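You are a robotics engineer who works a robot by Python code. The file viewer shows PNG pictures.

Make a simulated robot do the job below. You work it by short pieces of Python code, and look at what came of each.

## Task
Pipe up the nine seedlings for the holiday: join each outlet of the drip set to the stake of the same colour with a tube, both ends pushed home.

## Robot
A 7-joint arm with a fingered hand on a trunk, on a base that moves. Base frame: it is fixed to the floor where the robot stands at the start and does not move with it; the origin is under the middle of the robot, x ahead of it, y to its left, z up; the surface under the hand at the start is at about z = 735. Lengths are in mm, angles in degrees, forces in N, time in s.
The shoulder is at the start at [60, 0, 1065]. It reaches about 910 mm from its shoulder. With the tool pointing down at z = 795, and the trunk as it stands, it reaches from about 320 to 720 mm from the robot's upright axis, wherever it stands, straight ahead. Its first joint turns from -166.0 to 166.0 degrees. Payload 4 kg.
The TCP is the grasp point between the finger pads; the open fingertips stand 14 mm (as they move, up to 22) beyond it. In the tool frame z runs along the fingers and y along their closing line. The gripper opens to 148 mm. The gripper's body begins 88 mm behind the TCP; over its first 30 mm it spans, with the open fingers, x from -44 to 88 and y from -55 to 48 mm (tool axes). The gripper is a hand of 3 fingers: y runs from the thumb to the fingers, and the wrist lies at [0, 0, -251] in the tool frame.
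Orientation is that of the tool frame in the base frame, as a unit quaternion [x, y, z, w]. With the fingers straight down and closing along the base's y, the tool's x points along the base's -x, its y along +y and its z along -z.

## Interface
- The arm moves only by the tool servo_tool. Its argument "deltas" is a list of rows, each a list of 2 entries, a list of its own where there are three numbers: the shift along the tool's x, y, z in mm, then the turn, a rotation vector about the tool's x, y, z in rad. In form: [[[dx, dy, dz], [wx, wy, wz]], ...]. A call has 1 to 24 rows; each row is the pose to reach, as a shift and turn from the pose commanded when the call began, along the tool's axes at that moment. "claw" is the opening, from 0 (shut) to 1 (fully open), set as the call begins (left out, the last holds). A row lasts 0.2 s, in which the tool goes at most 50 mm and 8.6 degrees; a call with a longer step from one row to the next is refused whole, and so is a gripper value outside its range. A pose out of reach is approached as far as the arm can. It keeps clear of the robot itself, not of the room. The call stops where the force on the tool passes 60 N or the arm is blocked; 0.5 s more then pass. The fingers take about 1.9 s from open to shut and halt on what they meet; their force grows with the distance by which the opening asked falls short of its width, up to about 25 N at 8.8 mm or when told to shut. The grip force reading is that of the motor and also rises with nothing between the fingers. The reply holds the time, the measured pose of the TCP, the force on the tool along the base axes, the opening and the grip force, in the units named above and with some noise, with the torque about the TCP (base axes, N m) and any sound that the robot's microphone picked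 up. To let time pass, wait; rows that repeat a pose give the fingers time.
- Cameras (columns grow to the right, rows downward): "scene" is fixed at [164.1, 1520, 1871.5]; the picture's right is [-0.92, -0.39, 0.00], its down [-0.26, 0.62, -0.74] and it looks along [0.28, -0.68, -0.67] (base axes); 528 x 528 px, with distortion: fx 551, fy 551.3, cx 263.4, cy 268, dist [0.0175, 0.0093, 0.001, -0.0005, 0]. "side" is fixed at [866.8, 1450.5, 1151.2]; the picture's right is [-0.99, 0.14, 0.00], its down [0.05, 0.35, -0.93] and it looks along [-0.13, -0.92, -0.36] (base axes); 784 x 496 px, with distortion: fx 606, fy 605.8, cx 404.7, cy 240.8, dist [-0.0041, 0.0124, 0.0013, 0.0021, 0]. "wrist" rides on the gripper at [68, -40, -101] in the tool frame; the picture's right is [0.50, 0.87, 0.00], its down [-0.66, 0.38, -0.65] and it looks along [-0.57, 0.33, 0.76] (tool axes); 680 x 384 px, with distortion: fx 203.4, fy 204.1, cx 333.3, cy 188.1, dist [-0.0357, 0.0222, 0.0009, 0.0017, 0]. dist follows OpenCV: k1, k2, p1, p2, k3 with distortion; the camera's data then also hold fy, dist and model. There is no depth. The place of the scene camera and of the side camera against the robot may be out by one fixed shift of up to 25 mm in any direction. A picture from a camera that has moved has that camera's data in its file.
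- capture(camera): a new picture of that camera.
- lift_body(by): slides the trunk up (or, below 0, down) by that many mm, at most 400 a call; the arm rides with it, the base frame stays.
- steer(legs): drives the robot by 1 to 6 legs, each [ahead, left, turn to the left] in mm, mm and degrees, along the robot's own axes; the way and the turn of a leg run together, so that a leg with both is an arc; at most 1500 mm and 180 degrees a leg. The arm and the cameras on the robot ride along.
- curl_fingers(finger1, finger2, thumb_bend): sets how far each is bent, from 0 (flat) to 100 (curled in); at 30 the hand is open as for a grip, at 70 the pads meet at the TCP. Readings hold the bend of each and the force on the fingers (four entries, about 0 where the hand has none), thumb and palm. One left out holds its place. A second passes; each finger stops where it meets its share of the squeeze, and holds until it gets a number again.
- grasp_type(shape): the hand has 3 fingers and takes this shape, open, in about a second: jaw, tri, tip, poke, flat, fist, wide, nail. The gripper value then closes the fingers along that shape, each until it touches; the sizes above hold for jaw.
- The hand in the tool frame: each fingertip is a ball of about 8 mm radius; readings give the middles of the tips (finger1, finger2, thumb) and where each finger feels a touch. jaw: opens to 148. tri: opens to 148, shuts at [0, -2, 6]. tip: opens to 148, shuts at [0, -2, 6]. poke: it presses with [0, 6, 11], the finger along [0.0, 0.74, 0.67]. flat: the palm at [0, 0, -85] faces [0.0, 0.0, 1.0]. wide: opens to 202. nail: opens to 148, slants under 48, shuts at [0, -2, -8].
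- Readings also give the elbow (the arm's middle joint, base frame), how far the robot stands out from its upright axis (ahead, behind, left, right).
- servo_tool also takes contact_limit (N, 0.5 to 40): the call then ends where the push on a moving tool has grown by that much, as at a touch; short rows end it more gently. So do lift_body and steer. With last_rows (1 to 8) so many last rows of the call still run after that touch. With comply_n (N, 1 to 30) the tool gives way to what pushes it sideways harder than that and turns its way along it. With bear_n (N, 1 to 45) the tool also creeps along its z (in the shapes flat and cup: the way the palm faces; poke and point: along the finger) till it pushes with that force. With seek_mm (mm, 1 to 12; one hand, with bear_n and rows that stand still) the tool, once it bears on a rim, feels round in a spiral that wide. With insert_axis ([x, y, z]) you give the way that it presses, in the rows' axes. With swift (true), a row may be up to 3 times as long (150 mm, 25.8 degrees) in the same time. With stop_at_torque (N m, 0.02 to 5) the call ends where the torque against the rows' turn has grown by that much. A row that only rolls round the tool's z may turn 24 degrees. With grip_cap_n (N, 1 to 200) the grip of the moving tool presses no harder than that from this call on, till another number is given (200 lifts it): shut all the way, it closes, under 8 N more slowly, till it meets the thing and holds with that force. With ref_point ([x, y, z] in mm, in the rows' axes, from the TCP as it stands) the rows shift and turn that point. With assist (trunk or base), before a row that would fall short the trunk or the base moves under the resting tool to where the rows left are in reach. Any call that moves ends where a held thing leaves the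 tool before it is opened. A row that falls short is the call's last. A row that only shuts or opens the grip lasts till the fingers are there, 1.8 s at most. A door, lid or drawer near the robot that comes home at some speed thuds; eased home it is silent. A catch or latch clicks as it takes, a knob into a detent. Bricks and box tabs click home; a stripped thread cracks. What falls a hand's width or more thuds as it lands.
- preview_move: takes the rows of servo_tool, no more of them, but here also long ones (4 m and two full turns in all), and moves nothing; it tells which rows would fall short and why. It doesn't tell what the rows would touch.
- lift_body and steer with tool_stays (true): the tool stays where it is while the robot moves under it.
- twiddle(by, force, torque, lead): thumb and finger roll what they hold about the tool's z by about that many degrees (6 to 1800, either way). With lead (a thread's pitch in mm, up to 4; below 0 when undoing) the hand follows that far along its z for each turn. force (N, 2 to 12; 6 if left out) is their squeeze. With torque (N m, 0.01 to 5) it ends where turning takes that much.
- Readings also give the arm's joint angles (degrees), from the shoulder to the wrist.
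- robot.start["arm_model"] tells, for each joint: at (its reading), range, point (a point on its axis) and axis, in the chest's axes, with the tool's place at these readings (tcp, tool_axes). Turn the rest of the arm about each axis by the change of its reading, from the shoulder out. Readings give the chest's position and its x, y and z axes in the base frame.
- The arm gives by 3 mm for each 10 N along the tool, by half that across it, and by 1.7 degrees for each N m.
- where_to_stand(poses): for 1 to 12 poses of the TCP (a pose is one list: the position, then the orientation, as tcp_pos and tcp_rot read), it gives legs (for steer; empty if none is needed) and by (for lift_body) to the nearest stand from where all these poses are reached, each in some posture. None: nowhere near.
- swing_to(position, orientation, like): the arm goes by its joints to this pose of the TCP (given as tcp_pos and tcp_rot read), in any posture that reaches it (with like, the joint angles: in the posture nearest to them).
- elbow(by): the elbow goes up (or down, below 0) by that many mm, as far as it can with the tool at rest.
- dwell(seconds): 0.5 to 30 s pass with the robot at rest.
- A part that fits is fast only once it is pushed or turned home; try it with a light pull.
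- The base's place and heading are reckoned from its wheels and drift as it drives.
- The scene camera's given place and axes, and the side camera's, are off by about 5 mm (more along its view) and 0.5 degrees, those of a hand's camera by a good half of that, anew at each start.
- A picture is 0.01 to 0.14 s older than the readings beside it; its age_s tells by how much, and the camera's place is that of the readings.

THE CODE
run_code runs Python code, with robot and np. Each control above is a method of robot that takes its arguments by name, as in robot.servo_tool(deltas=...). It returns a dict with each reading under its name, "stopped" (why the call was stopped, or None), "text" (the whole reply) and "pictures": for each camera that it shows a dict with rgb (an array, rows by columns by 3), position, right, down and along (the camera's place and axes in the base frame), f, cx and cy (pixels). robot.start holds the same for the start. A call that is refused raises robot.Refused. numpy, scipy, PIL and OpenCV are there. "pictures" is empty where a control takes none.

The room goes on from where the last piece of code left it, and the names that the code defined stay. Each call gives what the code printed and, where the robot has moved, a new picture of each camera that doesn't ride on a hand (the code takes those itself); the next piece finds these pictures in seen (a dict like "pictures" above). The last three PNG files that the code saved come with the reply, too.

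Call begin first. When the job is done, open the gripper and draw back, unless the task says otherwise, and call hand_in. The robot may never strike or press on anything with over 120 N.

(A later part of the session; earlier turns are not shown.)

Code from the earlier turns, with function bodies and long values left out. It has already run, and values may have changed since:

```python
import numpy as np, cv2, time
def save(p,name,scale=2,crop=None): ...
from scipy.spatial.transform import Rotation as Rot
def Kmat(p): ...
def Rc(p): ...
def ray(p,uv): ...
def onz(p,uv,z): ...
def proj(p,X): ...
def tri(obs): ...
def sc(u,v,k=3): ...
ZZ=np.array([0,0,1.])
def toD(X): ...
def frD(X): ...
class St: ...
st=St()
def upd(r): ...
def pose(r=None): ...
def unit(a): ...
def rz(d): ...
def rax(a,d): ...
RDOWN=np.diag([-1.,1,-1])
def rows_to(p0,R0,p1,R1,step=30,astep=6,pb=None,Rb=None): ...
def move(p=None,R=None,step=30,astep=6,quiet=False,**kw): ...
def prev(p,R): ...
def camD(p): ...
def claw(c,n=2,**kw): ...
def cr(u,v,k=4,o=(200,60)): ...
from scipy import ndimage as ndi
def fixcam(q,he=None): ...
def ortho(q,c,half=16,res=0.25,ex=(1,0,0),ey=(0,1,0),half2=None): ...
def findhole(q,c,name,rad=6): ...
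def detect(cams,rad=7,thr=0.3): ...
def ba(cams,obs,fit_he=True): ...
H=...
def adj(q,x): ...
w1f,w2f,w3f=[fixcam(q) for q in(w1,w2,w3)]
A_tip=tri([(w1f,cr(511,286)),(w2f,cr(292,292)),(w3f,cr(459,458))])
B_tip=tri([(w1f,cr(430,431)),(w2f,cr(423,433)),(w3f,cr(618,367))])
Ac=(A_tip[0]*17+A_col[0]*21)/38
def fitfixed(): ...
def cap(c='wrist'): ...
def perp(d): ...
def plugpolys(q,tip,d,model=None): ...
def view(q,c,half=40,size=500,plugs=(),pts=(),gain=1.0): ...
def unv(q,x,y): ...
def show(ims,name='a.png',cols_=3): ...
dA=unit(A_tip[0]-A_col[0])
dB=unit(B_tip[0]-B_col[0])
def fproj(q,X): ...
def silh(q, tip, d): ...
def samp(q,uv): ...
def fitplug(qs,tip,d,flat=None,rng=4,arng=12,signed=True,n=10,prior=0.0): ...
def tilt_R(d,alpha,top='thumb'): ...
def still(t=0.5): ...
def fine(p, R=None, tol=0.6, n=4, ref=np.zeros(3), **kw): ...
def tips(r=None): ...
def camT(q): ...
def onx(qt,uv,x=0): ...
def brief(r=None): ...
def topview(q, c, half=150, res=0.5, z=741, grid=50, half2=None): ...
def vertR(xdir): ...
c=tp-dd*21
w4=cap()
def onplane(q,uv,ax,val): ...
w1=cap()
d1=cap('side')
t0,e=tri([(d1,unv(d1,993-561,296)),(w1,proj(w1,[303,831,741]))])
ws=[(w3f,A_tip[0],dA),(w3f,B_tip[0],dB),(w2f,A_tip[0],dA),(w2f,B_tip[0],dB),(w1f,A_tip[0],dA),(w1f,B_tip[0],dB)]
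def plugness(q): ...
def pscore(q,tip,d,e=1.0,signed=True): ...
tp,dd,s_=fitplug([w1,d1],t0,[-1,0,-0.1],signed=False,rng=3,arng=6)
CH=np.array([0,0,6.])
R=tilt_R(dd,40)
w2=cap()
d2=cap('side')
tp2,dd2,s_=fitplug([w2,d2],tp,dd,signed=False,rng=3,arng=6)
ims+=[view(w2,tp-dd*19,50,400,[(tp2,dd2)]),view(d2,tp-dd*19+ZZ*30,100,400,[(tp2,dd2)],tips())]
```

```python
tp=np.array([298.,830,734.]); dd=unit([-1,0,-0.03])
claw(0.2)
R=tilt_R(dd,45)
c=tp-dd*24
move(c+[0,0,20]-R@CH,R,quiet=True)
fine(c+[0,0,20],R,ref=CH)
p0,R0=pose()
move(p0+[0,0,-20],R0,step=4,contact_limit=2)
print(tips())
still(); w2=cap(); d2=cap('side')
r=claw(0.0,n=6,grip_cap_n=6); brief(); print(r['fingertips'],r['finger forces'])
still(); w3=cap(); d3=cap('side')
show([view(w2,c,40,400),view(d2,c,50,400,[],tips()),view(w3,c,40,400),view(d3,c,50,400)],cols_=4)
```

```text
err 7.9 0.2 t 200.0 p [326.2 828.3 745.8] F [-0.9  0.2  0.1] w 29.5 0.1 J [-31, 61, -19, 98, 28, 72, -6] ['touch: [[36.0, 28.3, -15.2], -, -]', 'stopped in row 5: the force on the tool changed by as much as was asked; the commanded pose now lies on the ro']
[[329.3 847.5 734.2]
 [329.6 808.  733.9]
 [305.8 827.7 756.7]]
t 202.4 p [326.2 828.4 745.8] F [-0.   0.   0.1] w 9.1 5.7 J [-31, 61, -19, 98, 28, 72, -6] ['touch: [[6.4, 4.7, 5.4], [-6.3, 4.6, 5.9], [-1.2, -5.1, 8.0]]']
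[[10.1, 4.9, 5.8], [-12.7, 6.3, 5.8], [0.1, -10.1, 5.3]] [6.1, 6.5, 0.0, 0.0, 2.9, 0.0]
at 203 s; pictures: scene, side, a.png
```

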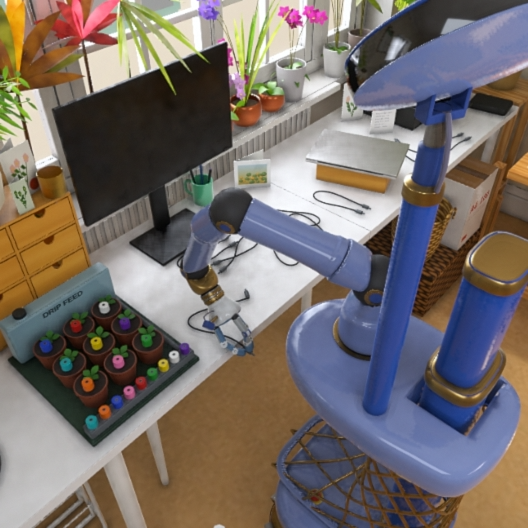

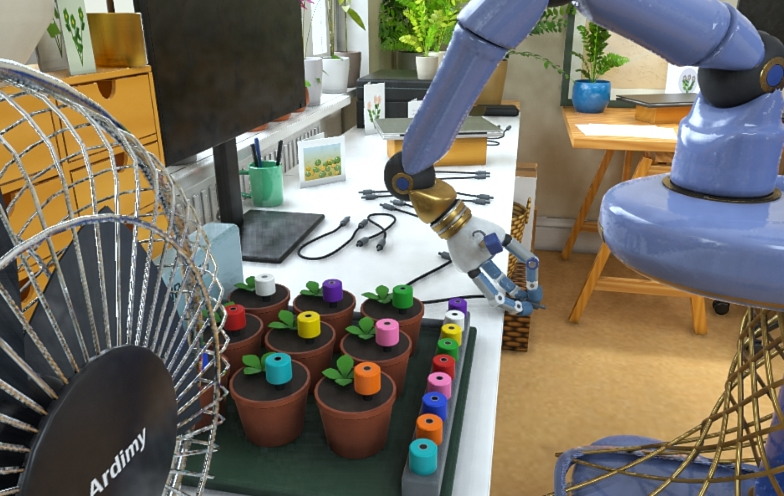

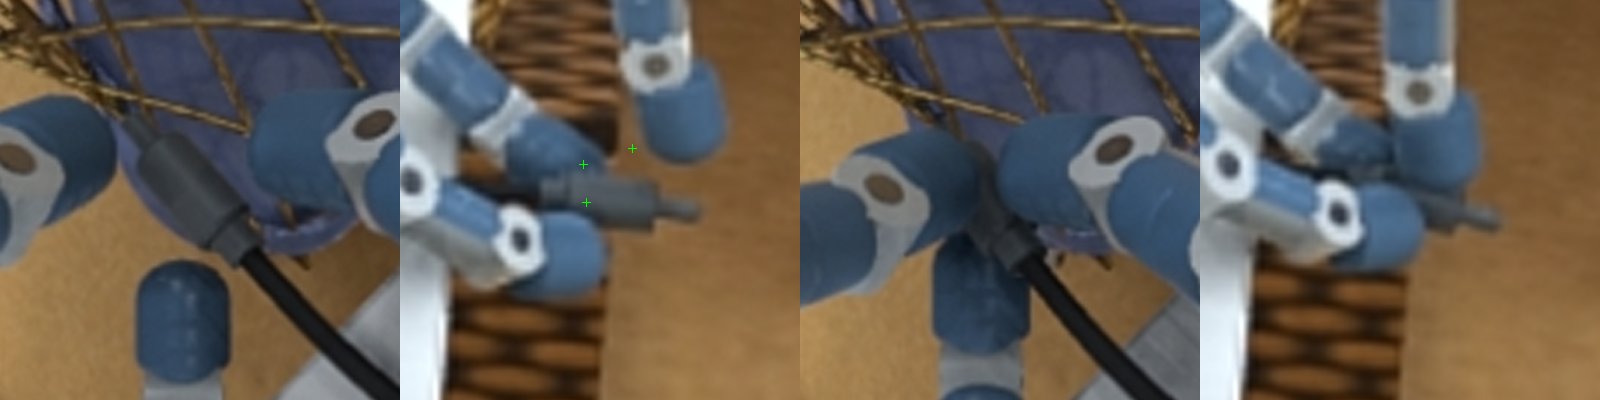

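```python
def inhand(tp,dd,r=None):
    p,R=pose(r); return R.T@(tp-p),R.T@dd
def rep(tp,dd):
    a,b=inhand(tp,dd); f=(6-a[2])/b[2]
    print('tip in tool',a,'dir',b.round(2).tolist(),'theta %.0f'%np.degrees(np.arccos(b[2])),'axis at z=6:',a+b*f,'s=%.1f'%-f)
tp,dd,s_=fitplug([w3,d3],[298,828,731],[-1,0,-0.35],signed=False,rng=3,arng=12);print(tp,dd.round(3).tolist(),s_); rep(tp,dd)
ims=[view(w3,c,30,400,[(tp,dd)]),view(d3,c,35,400,[(tp,dd)])]
p0,R0=pose(); move(p0+[-3,0,4],R0,quiet=True)
for cp in(10,16):
    r=claw(0.0,n=5,grip_cap_n=cp); brief(); print(r['fingertips'],r['finger forces'])
still(2.0); print(st.r['fingertips'],st.r['finger forces']); w3=cap(); d3=cap('side')
tp,dd,s_=fitplug([w3,d3],tp+[-3,0,4],dd,signed=False,rng=3,arng=12);print(tp,dd.round(3).tolist(),s_); rep(tp,dd)
ims+=[view(w3,c+[-3,0,4],30,400,[(tp,dd)]),view(d3,c+[-3,0,4],35,400,[(tp,dd)])]
show(ims,cols_=4)
```

```text
[298.9 829.2 731. ] [-0.972, 0.053, -0.228] 1.2416709571421616
tip in tool [ 0.9 -8.8 29.8] dir [0.06, -0.52, 0.85] theta 32 axis at z=6: [-0.7  5.8  6. ] s=28.0
t 205.2 p [323.  829.8 748.6] F [ 0.2 -0.   0.1] w 9.1 9.7 J [-31, 60, -19, 99, 28, 72, -6] ['touch: [[6.0, 4.9, 5.3], [-6.8, 4.2, 5.4], [-0.4, -4.5, 7.3]]']
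[[10.5, 4.9, 5.8], [-12.0, 6.2, 5.9], [-0.9, -9.0, 3.4]] [10.2, 11.2, 0.1, 0.0, 4.1, 0.1]
t 206.3 p [323.1 829.8 748.6] F [-0.1  0.2 -0.2] w 8.8 15.9 J [-31, 60, -19, 99, 28, 72, -6] ['touch: [[5.8, 5.0, 4.8], [-6.4, 4.8, 5.2], [-1.2, -3.8, 6.0]]']
[[9.4, 6.1, 6.1], [-12.0, 6.2, 5.9], [0.2, -8.0, 4.1]] [16.1, 17.7, 0.1, 0.0, 7.8, 0.0]
[[9.4, 6.1, 6.1], [-12.0, 6.2, 5.9], [0.2, -8.0, 4.1]] [16.9, 18.6, 0.0, 0.0, 6.9, 0.0]
[297.  828.1 733. ] [-0.954, -0.02, -0.3] 1.2258727477441507
tip in tool [-1.7 -7.4 29.4] dir [-0.02, -0.46, 0.89] theta 28 axis at z=6: [-1.2  4.8  6. ] s=26.4
at 208 s; pictures: scene, side, a.png
```

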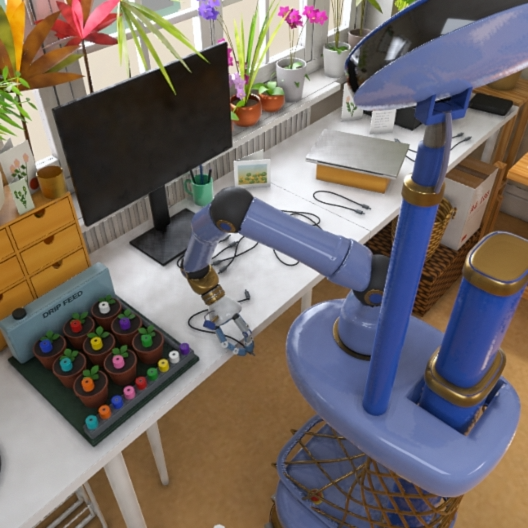

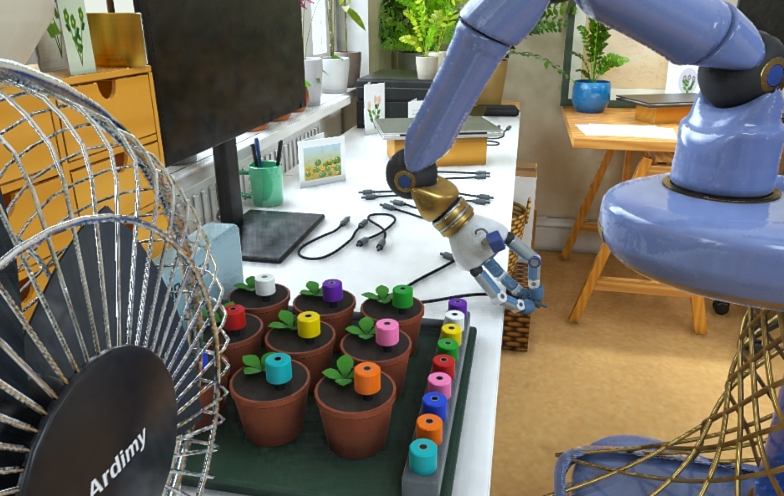

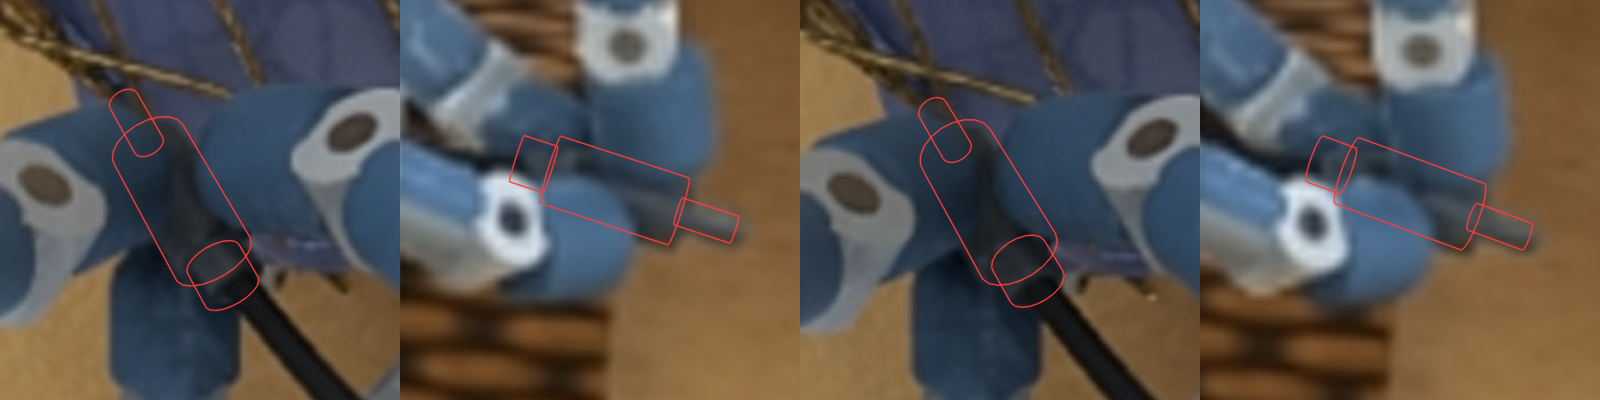

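```python
IH=inhand(tp,dd)
def align(R,dt,target=-ZZ):
    a=R@dt; ax=np.cross(a,target); s_=np.linalg.norm(ax)
    return R if s_<1e-6 else Rot.from_rotvec(ax/s_*np.arctan2(s_,a@target)).as_matrix()@R
claw(0.0,n=2,grip_cap_n=14)
p0,R0=pose()
move(p0+[15,0,30],R0,step=8)
R1=tilt_R([-1,0,0],10)
ok=move([400,820,820],R1,step=10,astep=3); print(st.r['fingertips'],st.r['finger forces'])
R2=align(tilt_R([-1,0,0],-28),IH[1])
if ok: ok=move([440,810,860],R2,step=10,astep=3); print(st.r['fingertips'],st.r['finger forces'])
still(1.0); w3=cap(); d3=cap('side'); e3=cap('scene'); p0,R0=pose()
tp,dd,s_=fitplug([w3,d3],p0+R0@IH[0],R0@IH[1],signed=False,rng=3,arng=9);print(tp,dd.round(3).tolist(),s_); rep(tp,dd)
show([view(w3,p0,35,400,[(tp,dd)]),view(d3,p0,35,400,[(tp,dd)]),view(d3,p0,200,400),view(e3,p0,200,400)],cols_=4)
```

```text
err 1.9 0.0 t 210.7 p [336.3 829.2 778.2] F [-0.3  0.6 -0.1] w 8.8 13.8 J [-31, 57, -20, 98, 27, 76, -5] ['touch: [[5.6, 5.5, 5.8], [-7.0, 6.0, 5.6], [-0.7, -3.3, 7.2]]']
err 1.1 0.3 t 213.6 p [400.5 819.2 820.4] F [-0.3 -0.5 -0.3] w 8.2 14.1 J [-39, 35, -26, 117, 26, 44, -5] ['touch: [[6.0, 5.5, 5.2], [-7.1, 6.6, 4.7], [-1.4, -3.6, 7.3]]']
[[9.4, 6.1, 6.1], [-11.5, 6.7, 6.1], [0.0, -8.9, 4.9]] [15.9, 16.9, 0.1, 0.0, 5.1, 0.1]
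err 2.5 0.2 t 217.1 p [440.3 812.4 860.1] F [-0.4 -0.8  0.2] w 9.2 13.7 J [-42, 20, -22, 140, 28, -5, -4] ['touch: [[5.2, 5.1, 5.1], [-7.3, 6.2, 5.8], [-1.3, -3.5, 7.7]]']
[[9.4, 6.1, 6.1], [-11.5, 6.7, 6.1], [-0.6, -9.1, 3.8]] [15.7, 16.7, 0.0, 0.0, 3.9, 0.1]
[445.9 813.  828.6] [-0.07, 0.1, -0.993] 3.0601921108170567
tip in tool [ 0.1 -9.4 30.5] dir [0.08, -0.52, 0.85] theta 32 axis at z=6: [-2.2  5.6  6. ] s=28.8
at 219 s; pictures: scene, side, a.png
```

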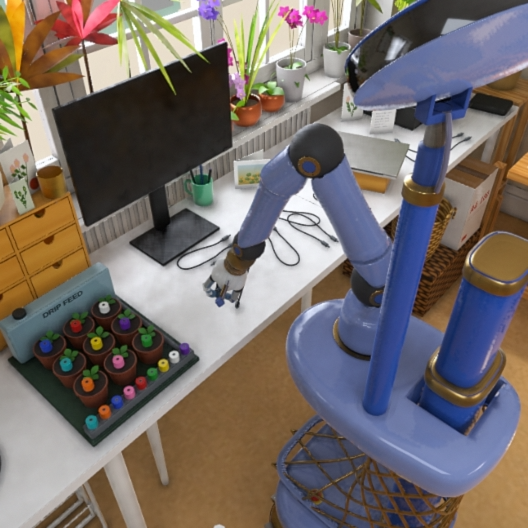

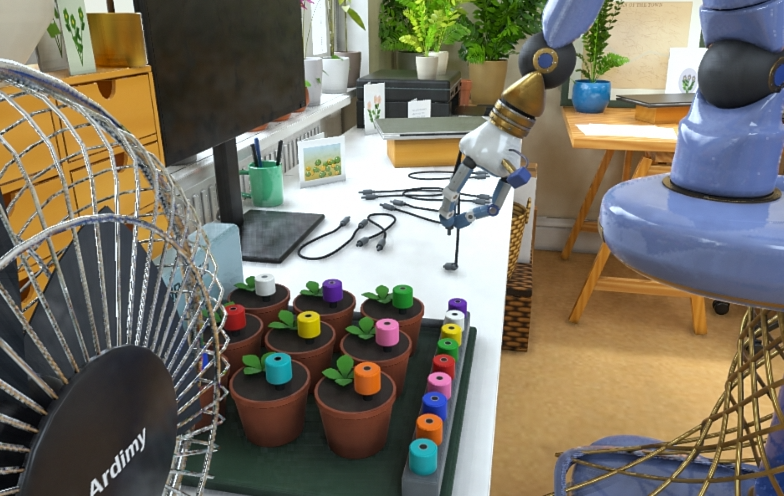

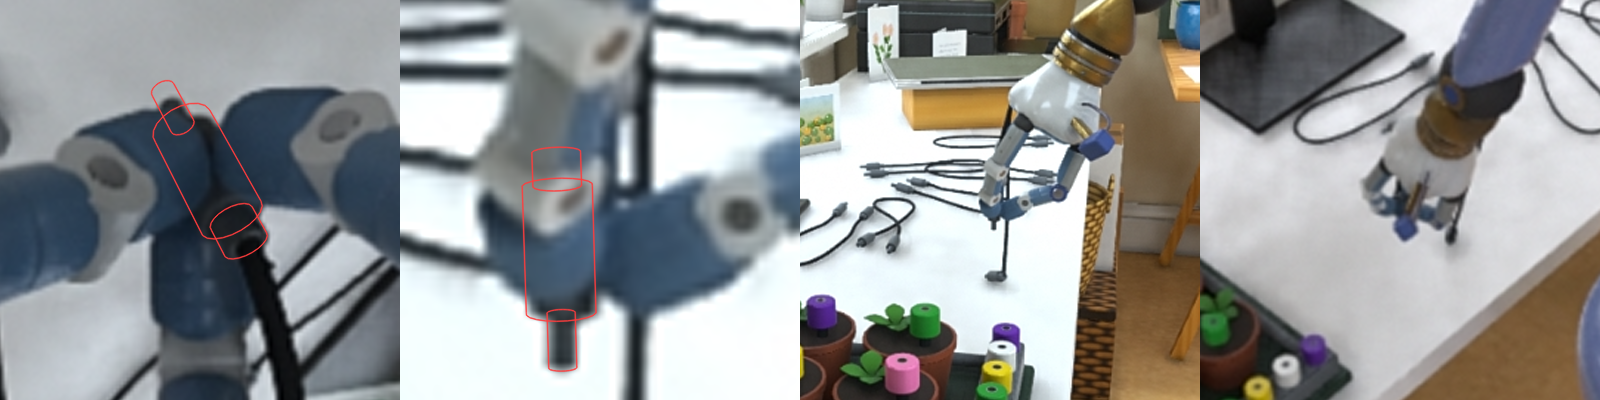

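```python
def plugness(q):
    if '_L' not in q:
        f=cv2.GaussianBlur(q['rgb'].astype(np.float32),(0,0),0.6); S=f.sum(2)+20
        c1=(f[...,2]-f[...,0])/S; c2=(2*f[...,1]-f[...,0]-f[...,2])/S; m=f.mean(2)
        q['_L']=np.exp(-(c1-0.04)**2/(2*0.05**2)-c2**2/(2*0.04**2))/(1+np.exp((24-m)/4))/(1+np.exp((m-135)/10))
    return q['_L']
def pscore(q,tip,d,e=1.0,signed=True):
    P,N,W=silh(q,tip,d); px=np.dot(tip-d*19-q['position'],q['along'])/q['f']*e
    n=len(P); uv=fproj(q,np.r_[P+N*px,P-N*px,P-N*min(px*1.8,2.3)]); s=samp(q,uv[:2*n]); a,b=s[:n],s[n:]
    if signed: g=(a-b).mean(1); g=np.sign(g)*np.sqrt(abs(g)+4)-2*np.sign(g)
    else:
        L=ndi.map_coordinates(plugness(q),[uv[:,1],uv[:,0]],order=1,mode='nearest')
        g=(np.sqrt(np.linalg.norm(a-b,axis=1)/1.7+4)-2)*(0.03+L[2*n:])+1.2*(L[2*n:]-L[:n])
    return (g*W).sum()/W.sum()
T,e=tri([(w3,unv(w3,170,104)),(d3,unv(d3,563-400,371)) if False else (d3,proj(d3,tp))]);print(T,e)
view(w3,p0,35,400)
T,e=tri([(w3,unv(w3,170,104)),(d3,proj(d3,tp))]);print(T,e,inhand(T,dd)[0])
dr=ray(w3,unv(w3,243,245)); ts=np.linspace(80,160,801); Pc=w3['position']+ts[:,None]*dr; i=np.argmin(abs(np.linalg.norm(Pc-T,axis=1)-39)+(ts>np.linalg.norm(T-w3['position']))*100)
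rep(T,unit(T-Pc[i]))
IH=inhand(T,unit(T-Pc[i]))
Rn=align(tilt_R([0,1,0],-28),IH[1])
ok=move([430,860,880],Rn,step=10,astep=4); print(st.r['fingertips'],st.r['finger forces'])
if ok: ok=move(H['o_purple']+[0,0,25]-Rn@IH[0],Rn,step=10,astep=4); print(st.r['fingertips'],st.r['finger forces'])
still(1.0); w3=cap(); d3=cap('side'); e3=cap('scene'); p0,R0=pose()
tp,dd,s_=fitplug([w3,d3],p0+R0@IH[0],R0@IH[1],signed=False,rng=2.5,arng=8,prior=0.03);print(tp,dd.round(3).tolist(),s_); rep(tp,dd)
show([view(w3,tp,45,400,[(tp,dd)],[H['o_purple']]),view(d3,tp,45,400,[(tp,dd)],[H['o_purple']]),view(d3,p0,200,400),view(e3,p0,200,400)],cols_=4)
```

```text
[447.2 811.1 829. ] [array([-1.5, -1.4]), array([-0.7, -0.8])]
[447.2 811.1 829. ] [array([-1.5, -1.4]), array([-0.7, -0.8])] [-1.8 -8.  30.7]
tip in tool [-1.8 -8.  30.7] dir [0.02, -0.46, 0.89] theta 28 axis at z=6: [-2.2  4.9  6. ] s=27.9
err 1.1 0.4 t 223.7 p [430.4 859.5 879.1] F [-0.6 -0.   0.3] w 8.1 13.8 J [-85, 72, -80, 102, 45, 74, 84] ['touch: [[5.7, 3.0, 6.8], [-8.1, 4.3, 6.4], [-1.5, -3.2, 6.8]]']
[[9.3, 1.8, 4.9], [-12.4, 4.9, 5.9], [-0.4, -7.7, 4.3]] [10.6, 12.9, 0.0, 0.1, 8.2, 0.1]
err 1.5 0.3 t 226.7 p [415.9 965.7 850.1] F [ 0.2 -0.8  0.7] w 8.0 13.6 J [-87, 76, -76, 86, 47, 82, 99] ['touch: [[4.4, 3.4, 5.4], [-7.0, 5.1, 5.8], [-1.0, -3.1, 5.7]]']
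[[9.3, 1.8, 4.9], [-12.5, 4.3, 6.0], [-0.4, -7.7, 4.3]] [10.6, 12.6, 0.1, 0.0, 7.9, 0.0]
[414.6 956.4 818. ] [-0.037, -0.074, -0.997] 2.3573483607437846
tip in tool [-1.  -6.9 32.8] dir [-0.02, -0.4, 0.92] theta 23 axis at z=6: [-0.3  4.6  6. ] s=29.1
at 229 s; pictures: scene, side, a.png
```

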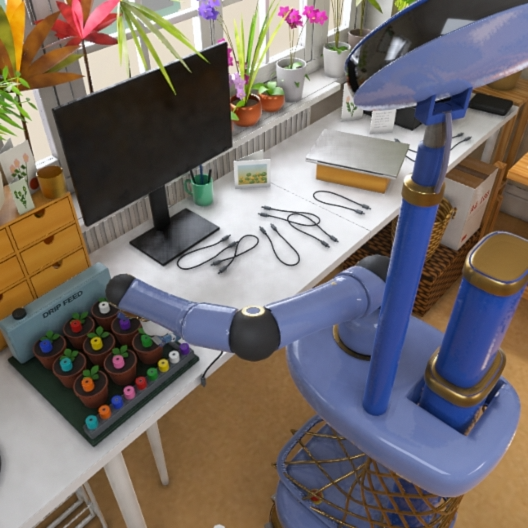

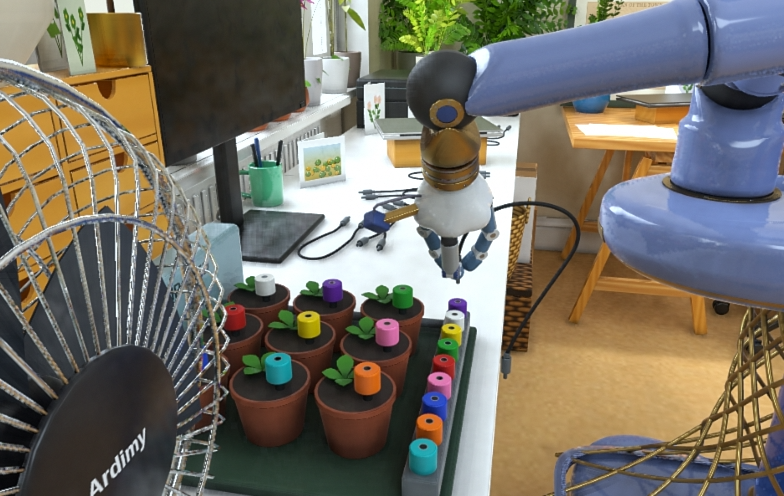

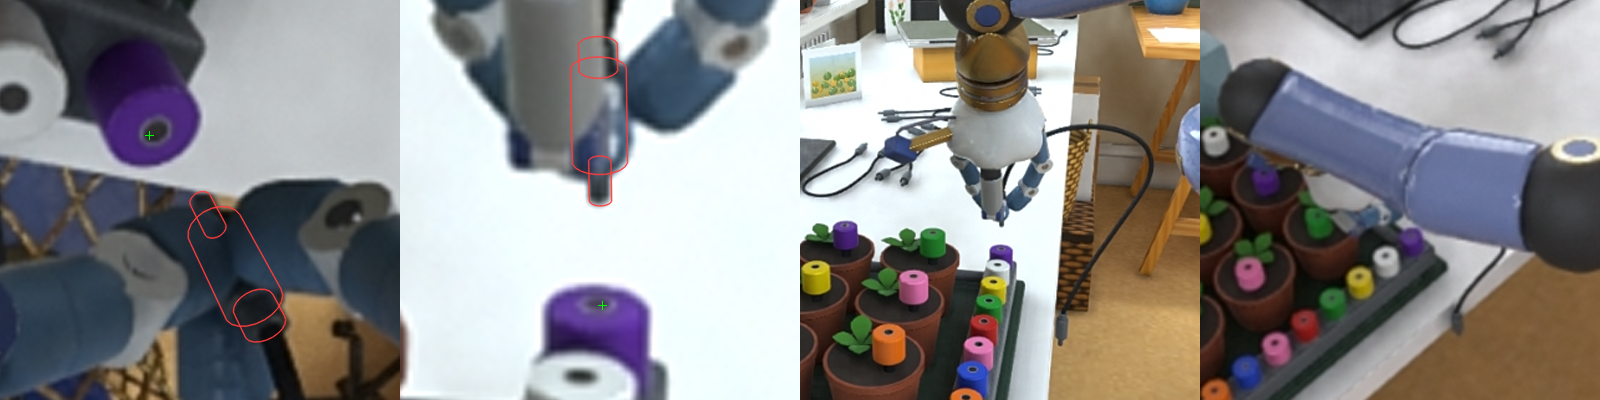

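```python
def holeobs(qs,k):
    ob=[]
    for q in qs:
        X,s_,_=findhole(q,H[k],k,4)
        print('  hole',k,q.get('name'),X-H[k],round(float(s_),2))
        ob.append((X-H[k],s_))
    return ob
ob=holeobs([w3,d3],'o_purple')
IH=inhand(tp,dd)
off=ob[0][0]
hole=H['o_purple']+off
Rn=align(R0,unit(IH[1]+np.array([0,-0.46,0.89])))
print(fine(hole+[0,0,12],Rn,ref=IH[0]))
print(fine(hole+[0,0,5],Rn,ref=IH[0]))
still(); w3=cap(); d3=cap('side'); p0,R0=pose(); brief(); print(st.r['fingertips'],st.r['finger forces'])
tp,dd,s_=fitplug([w3,d3],p0+R0@IH[0],R0@IH[1],signed=False,rng=2,arng=6,prior=0.05);print(tp,dd.round(3).tolist(),s_); rep(tp,dd)
ob=holeobs([w3,d3],'o_purple')
show([view(w3,tp,30,500,[(tp,dd)],[hole],gain=1.4),view(d3,tp,30,500,[(tp,dd)],[hole]),view(w3,tp,30,500,gain=1.4)],cols_=4)
```

```text
hole o_purple wristfix [ 1.8 -1.   0. ] 0.68
  hole o_purple side [1.  0.5 0. ] 0.33
[ 0.5  0.  -0.6]
[-0.4 -0.  -1. ]
t 235.7 p [415.7 966.6 832.1] F [ 0.  -0.2 -0.8] w 8.0 13.7 J [-88, 78, -76, 89, 51, 78, 98] ['touch: [[5.7, 3.7, 6.1], [-7.4, 5.4, 6.3], [-0.9, -3.0, 5.7]]']
[[9.3, 1.8, 4.9], [-13.3, 5.2, 5.2], [-0.4, -7.7, 4.3]] [10.6, 12.2, 0.0, 0.0, 7.7, 0.0]
[415.8 961.6 799.5] [0.016, 0.05, -0.999] 1.6279685190209285
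tip in tool [-0.3 -9.4 31.6] dir [0.0, -0.47, 0.88] theta 28 axis at z=6: [-0.4  4.3  6. ] s=29.0
  hole o_purple wristfix [-1. -3.  0.] 0.43
  hole o_purple side [0.8 0.5 0. ] 0.3
at 236 s; pictures: scene, side, a.png
```

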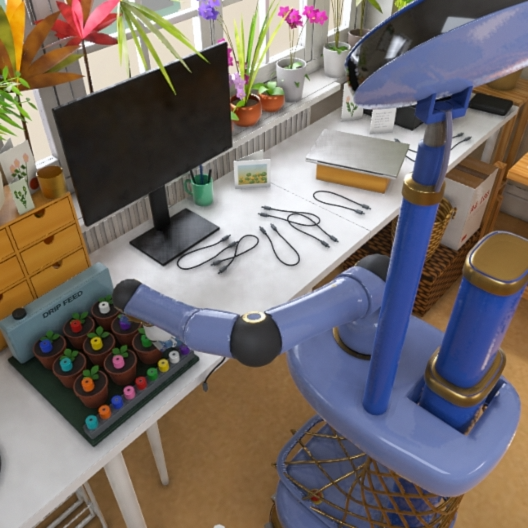

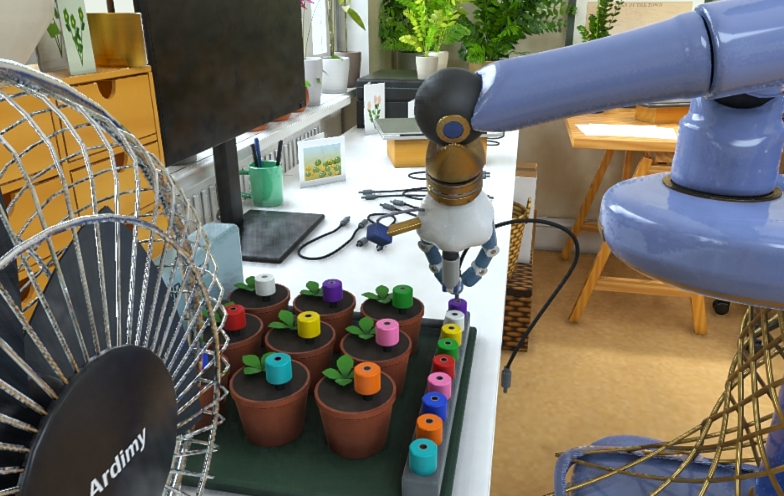

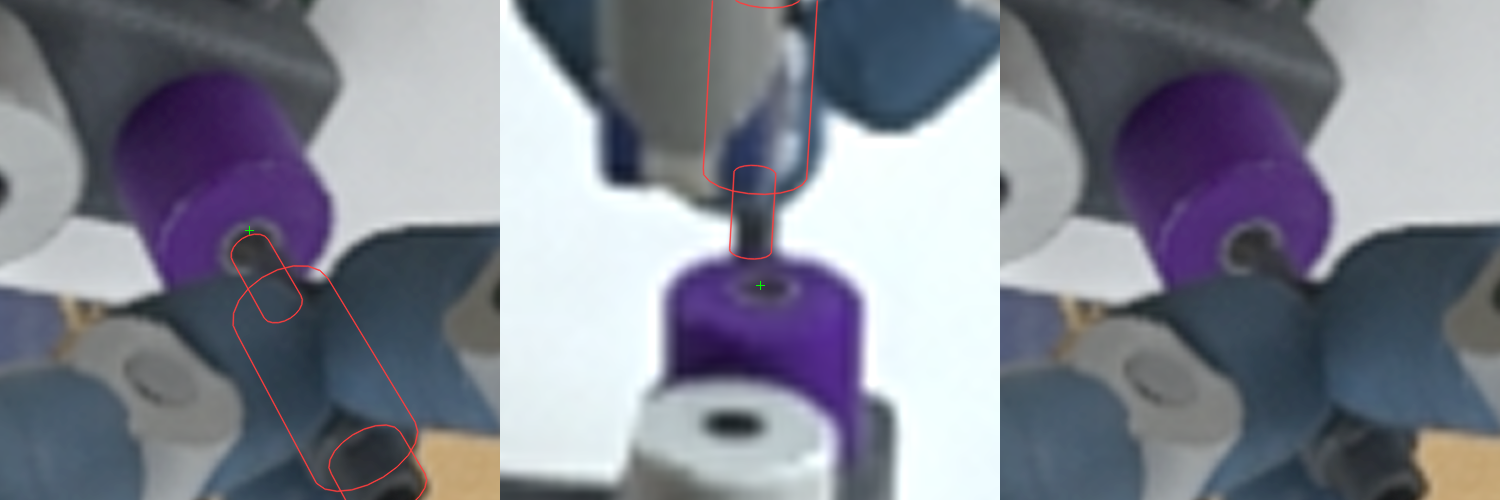

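```python
IH=(np.array([-0.8,-8.2,32.]),unit([0,-0.45,0.89]))
def tipnow():
    p,R=pose(); return p+R@IH[0]
print(tipnow())
p0,R0=pose()
move(p0+[-0.8,0,-16],R0,step=1.0,contact_limit=4)
print(tipnow(),st.r['fingertips'],st.r['finger forces'])
still(); brief(); w3=cap(); d3=cap('side')
show([view(w3,hole,30,500,gain=1.4),view(d3,hole,30,500)],cols_=4)
```

```text
[415.4 960.4 799.7]
err 7.0 0.0 t 238.6 p [414.4 965.9 823. ] F [-0.6  0.1  0.1] w 7.5 14.1 J [-88, 78, -75, 90, 52, 77, 98] ['touch: [[5.2, 2.9, 9.0], [-5.6, 4.0, 6.2], [1.0, -0.2, 4.8]]', 'stopped in row 11: the force on the tool changed by as much as was asked; the commanded pose now lies on the r']
[414.  959.6 790.6] [[9.6, -0.6, 3.7], [-11.5, 4.4, 4.9], [-1.2, -3.4, 2.0]] [11.1, 11.0, 0.0, 0.0, 5.6, 0.0]
t 239.4 p [414.4 965.8 823.1] F [ 0.  -0.1  0.4] w 7.5 14.0 J [-88, 78, -75, 90, 52, 77, 98] ['touch: [[4.6, 1.8, 9.0], [-6.6, 5.0, 5.9], [1.4, -0.2, 4.9]]']
at 240 s; pictures: scene, side, a.png
```

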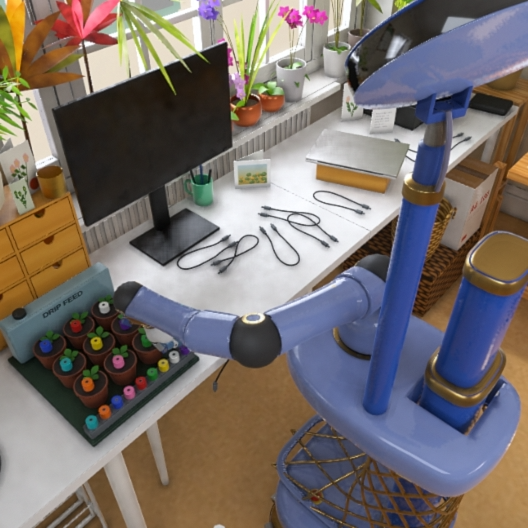

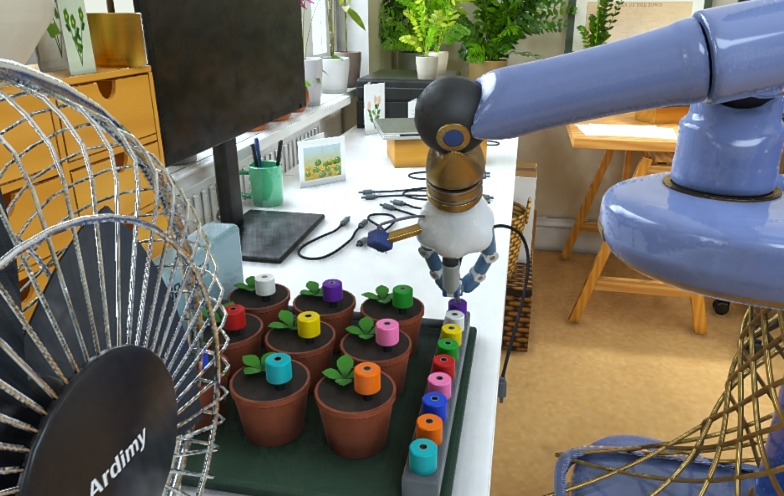

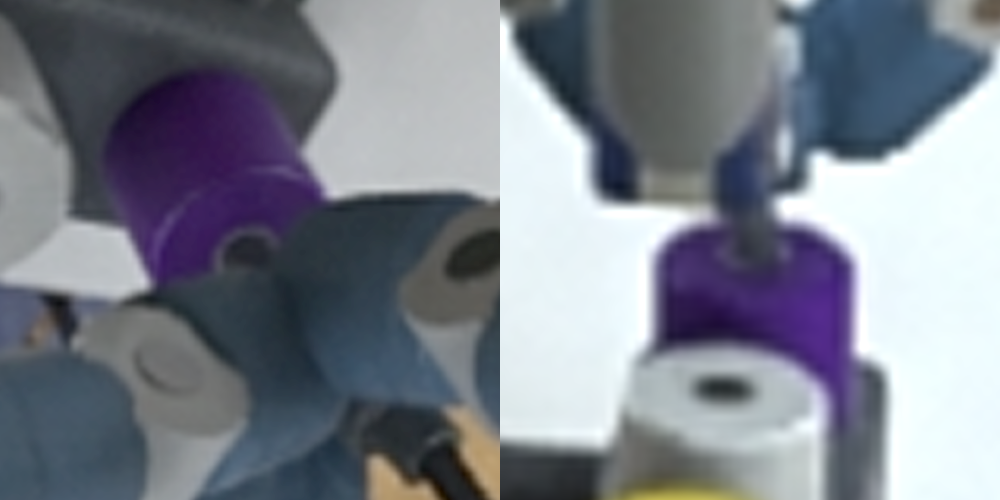

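```python
def along_ray(q,uv,T,L=39,near=True):
    dr=ray(q,uv); b=dr@(T-q['position']); h2=np.sum((T-q['position'])**2)-b*b
    t=b+(-1 if near else 1)*np.sqrt(max(L*L-h2,0)); return q['position']+dr*t
T=onz(d3,unv(d3,762-500,257),793.5); print(T)
for near in(True,False):
    C=along_ray(w3,unv(w3,425,450),T,near=near); print(C,unit(T-C).round(2).tolist()); rep(T,unit(T-C))
e3=cap('scene')
save(w3,'a.png',2); 
show([view(d3,hole,170,600),view(e3,hole,170,600)],'b.png')
```

```text
[413.2 960.3 793.5]
[420.8 956.5 831.6] [-0.2, 0.1, -0.98]
tip in tool [-1.6 -7.7 29.1] dir [-0.21, -0.51, 0.84] theta 33 axis at z=6: [4.1 6.2 6. ] s=27.5
[398.8 927.4 808.6] [0.37, 0.85, -0.39]
tip in tool [-1.6 -7.7 29.1] dir [0.37, -0.93, -0.01] theta 90 axis at z=6: [ 1183.2 -3008.2     6. ] s=-3226.0
at 244 s; pictures: a.png, b.png
```

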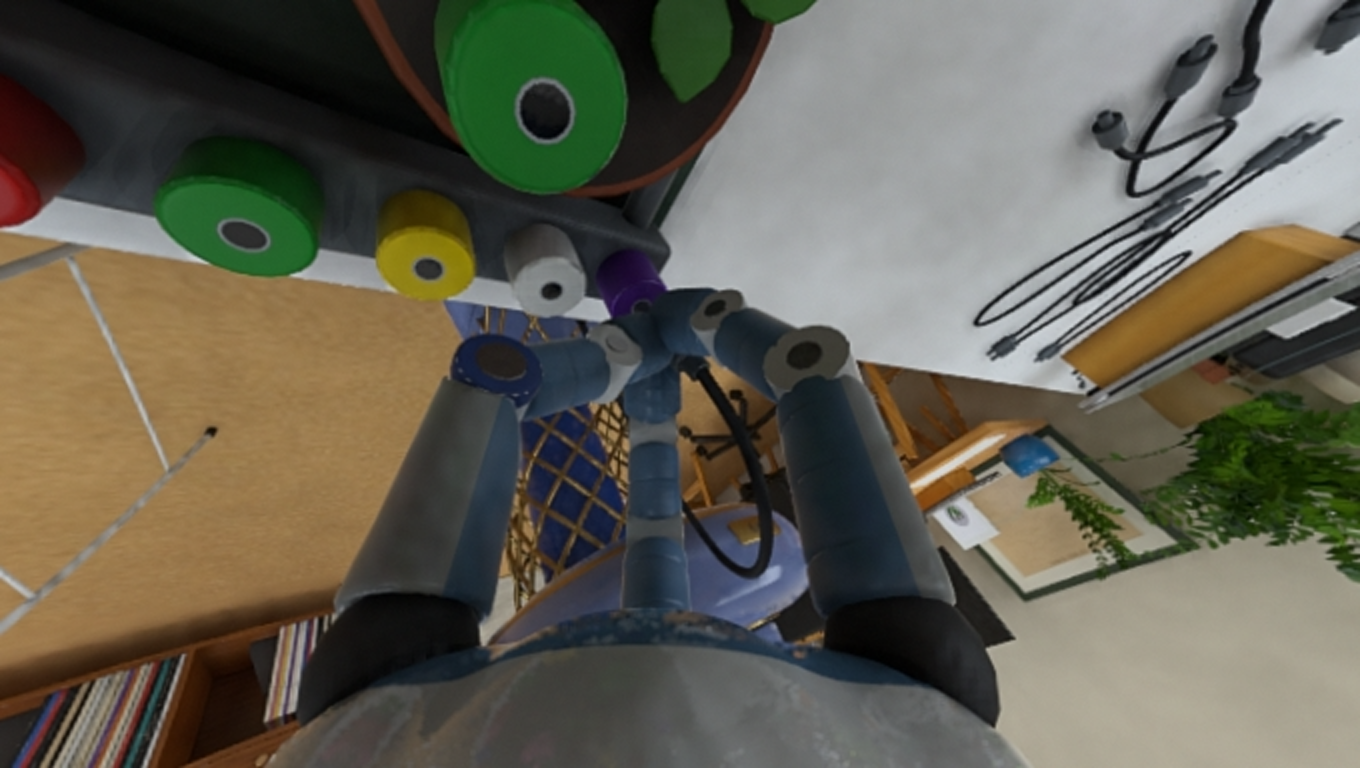

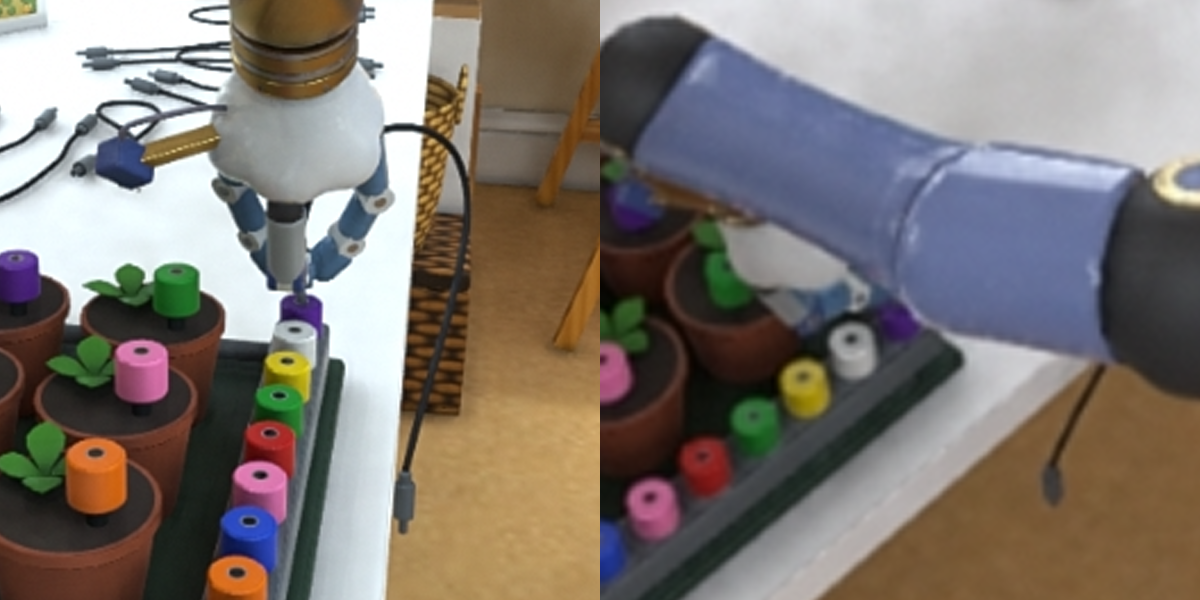

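```python
def path(wps,step=15,astep=4,quiet=False,**kw):
    # several waypoints in as few calls as possible
    wps=[(np.array(p,float),R) for p,R in wps]
    p0,R0=pose(); pts=[]; a,Ra=p0,R0
    for p,R in wps:
        R=Ra if R is None else R
        rv=Rot.from_matrix(Ra.T@R).as_rotvec()
        n=int(max(1,np.ceil(np.linalg.norm(p-a)/step),np.ceil(np.degrees(np.linalg.norm(rv))/astep)))
        pts+=[(a+(p-a)*i/n,Ra@Rot.from_rotvec(rv*i/n).as_matrix()) for i in range(1,n+1)]
        a,Ra=p,R
    for i in range(0,len(pts),24):
        pb,Rb=pose()
        rows=[[[float(x) for x in Rb.T@(p-pb)],[float(x) for x in Rot.from_matrix(Rb.T@R).as_rotvec()]] for p,R in pts[i:i+24]]
        r=upd(robot.servo_tool(deltas=rows,**kw))
        p1,R1=pose(); pe,Re=pts[i:i+24][-1]; e=np.linalg.norm(p1-pe); ea=np.degrees(Rot.from_matrix(R1.T@Re).magnitude())
        if r['stopped'] or e>8 or ea>3: print('PATH FAIL err %.1f %.1f'%(e,ea),end=' '); brief(); return False
    if not quiet: brief()
    return True
p0,R0=pose()
ok=path([(p0+[0,-3,10],None),(p0+[30,-50,30],None),([520,830,880],None),([560,800,880],None)],step=14)
print(st.r['fingertips'],st.r['finger forces'])
```

```text
PATH FAIL err 200.5 0.1 t 245.2 p [425.7 943.9 841.6] F [ 0.4 -0.3 -0.2] w 0.0 7.5 J [-87, 76, -76, 92, 50, 76, 95] ['stopped in row 5: the held thing left the tool; the commanded pose is now the measured one']
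[[7.9, 2.2, 6.7], [-8.7, 4.8, 7.9], [-0.3, -5.0, 6.1]] [0.0, 0.0, 0.1, 0.0, 0.0, 0.1]
at 245 s; pictures: scene, side
```

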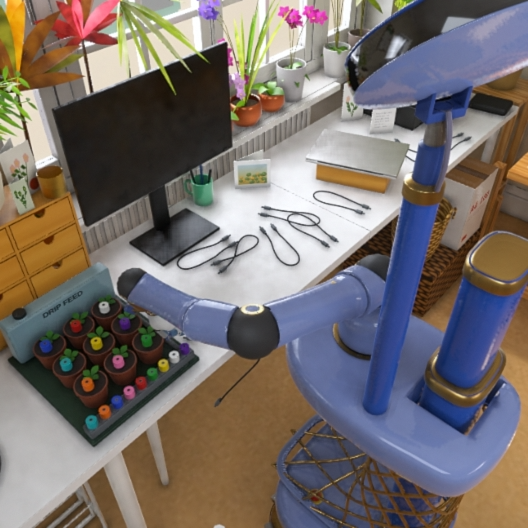

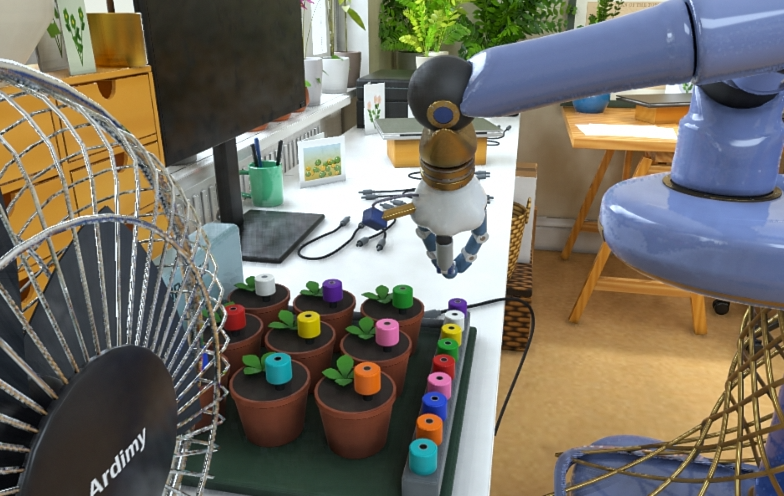

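```python
w3=cap(); d3=cap('side'); e3=cap('scene')
print(robot.dwell(seconds=0.5)['text'][-300:])
save(w3,'a.png',2); 
show([view(d3,[400,920,700],170,600),view(e3,[400,920,700],170,600)],'b.png')
```

```text
.9, 76.1, 95.3]
elbow: [426.3, 934.9, 1138.9]
trunk travel left (down, up): [-500.0, 90.0]
robot x, y, heading: [217.3, 659.1, -18.0]
stands out: [528.0, 308.0, 418.0, 311.0]
chest position: [217.3, 659.7, 1065.1]
chest axes: [[0.9503, -0.3114, 0.0], [0.3114, 0.9503, -0.0002], [0.0001, 0.0002, 1.0]]
at 251 s; pictures: scene, side, a.png, b.png
```

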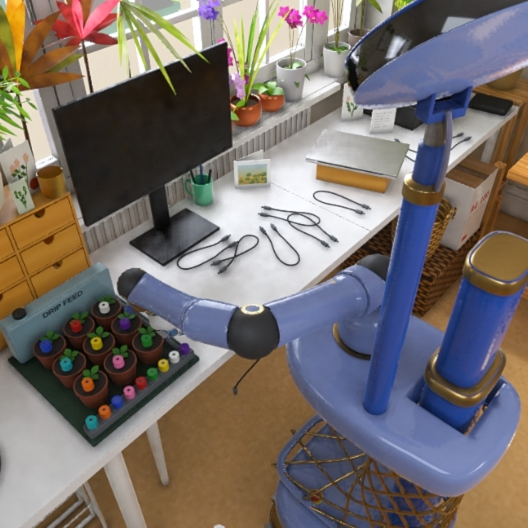

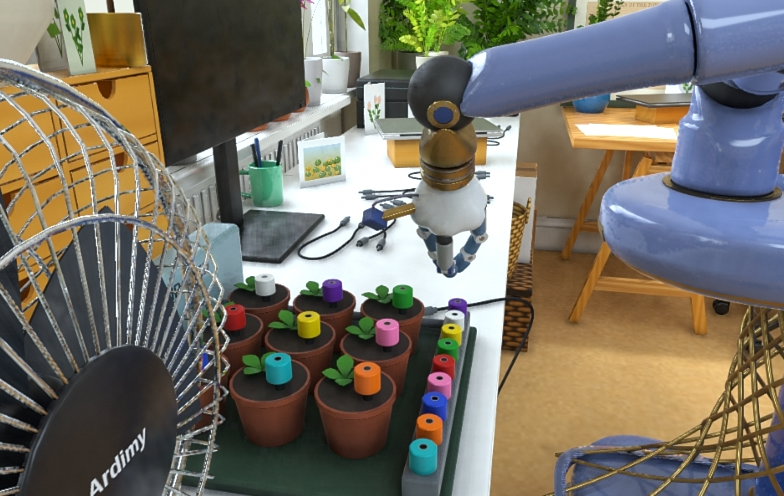

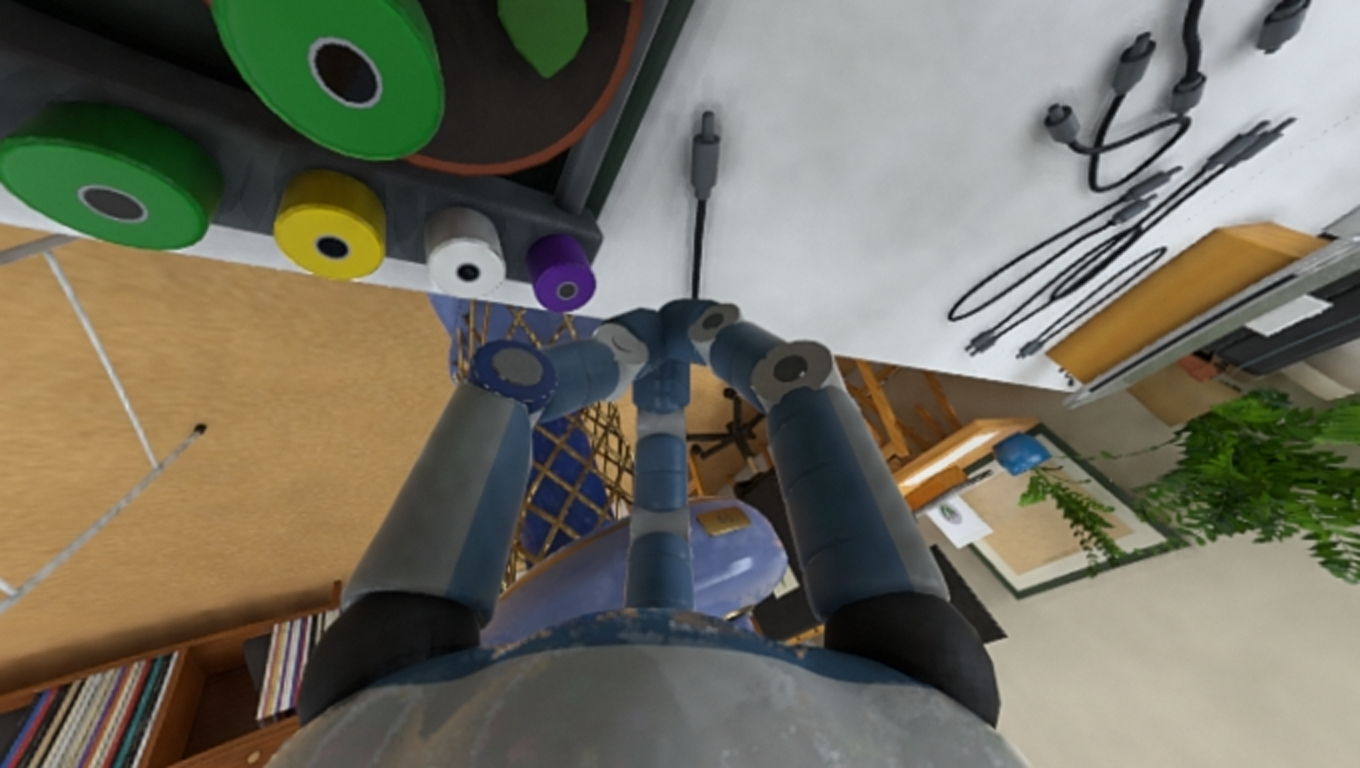

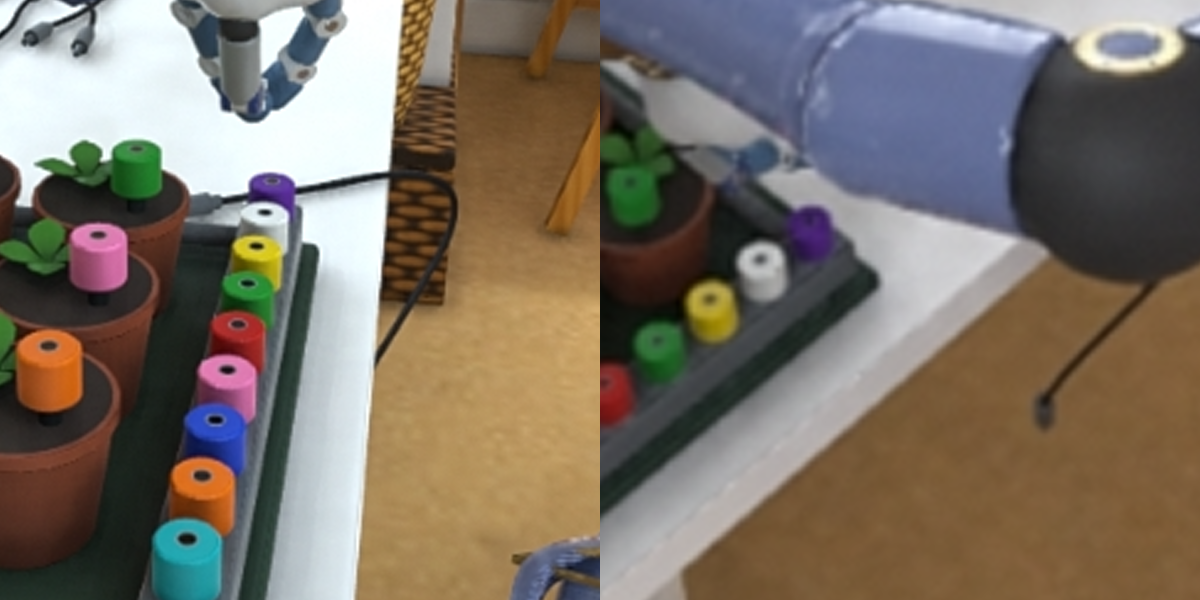

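```python
upd(robot.dwell(seconds=0.5))
p0,R0=pose()
path([(p0+[0,-10,50],None),([450,900,920],RDOWN@rz(120))],step=25,astep=6)
upd(robot.elbow(by=200)); brief(); print(toD(st.r['elbow']))
claw(1.0,grip_cap_n=200)
path([([450,915,850],RDOWN@rz(60))],step=25,astep=6)
still(); w=cap(); d=cap('side')
show([topview(w,[450,900],130,0.4)])
```

```text
t 254.4 p [451.6 900.6 918.6] F [ 0.1 -0.3  0.3] w 0.0 13.5 J [-75, 45, -67, 106, 47, 63, 20] []
t 255.8 p [451.7 901.  918.9] F [-0.3  0.3 -0.3] w 0.0 14.1 J [-46, 27, -24, 106, 14, 50, 46] ['out of reach, approached as far as the arm can: row 1']
[ 193.6  817.2 1347.4]
t 259.7 p [449.  915.6 850.5] F [-1.3  0.7 -0.2] w 147.6 0.1 J [-34, 34, -7, 106, 6, 41, -6] []
at 260 s; pictures: scene, side, a.png
```

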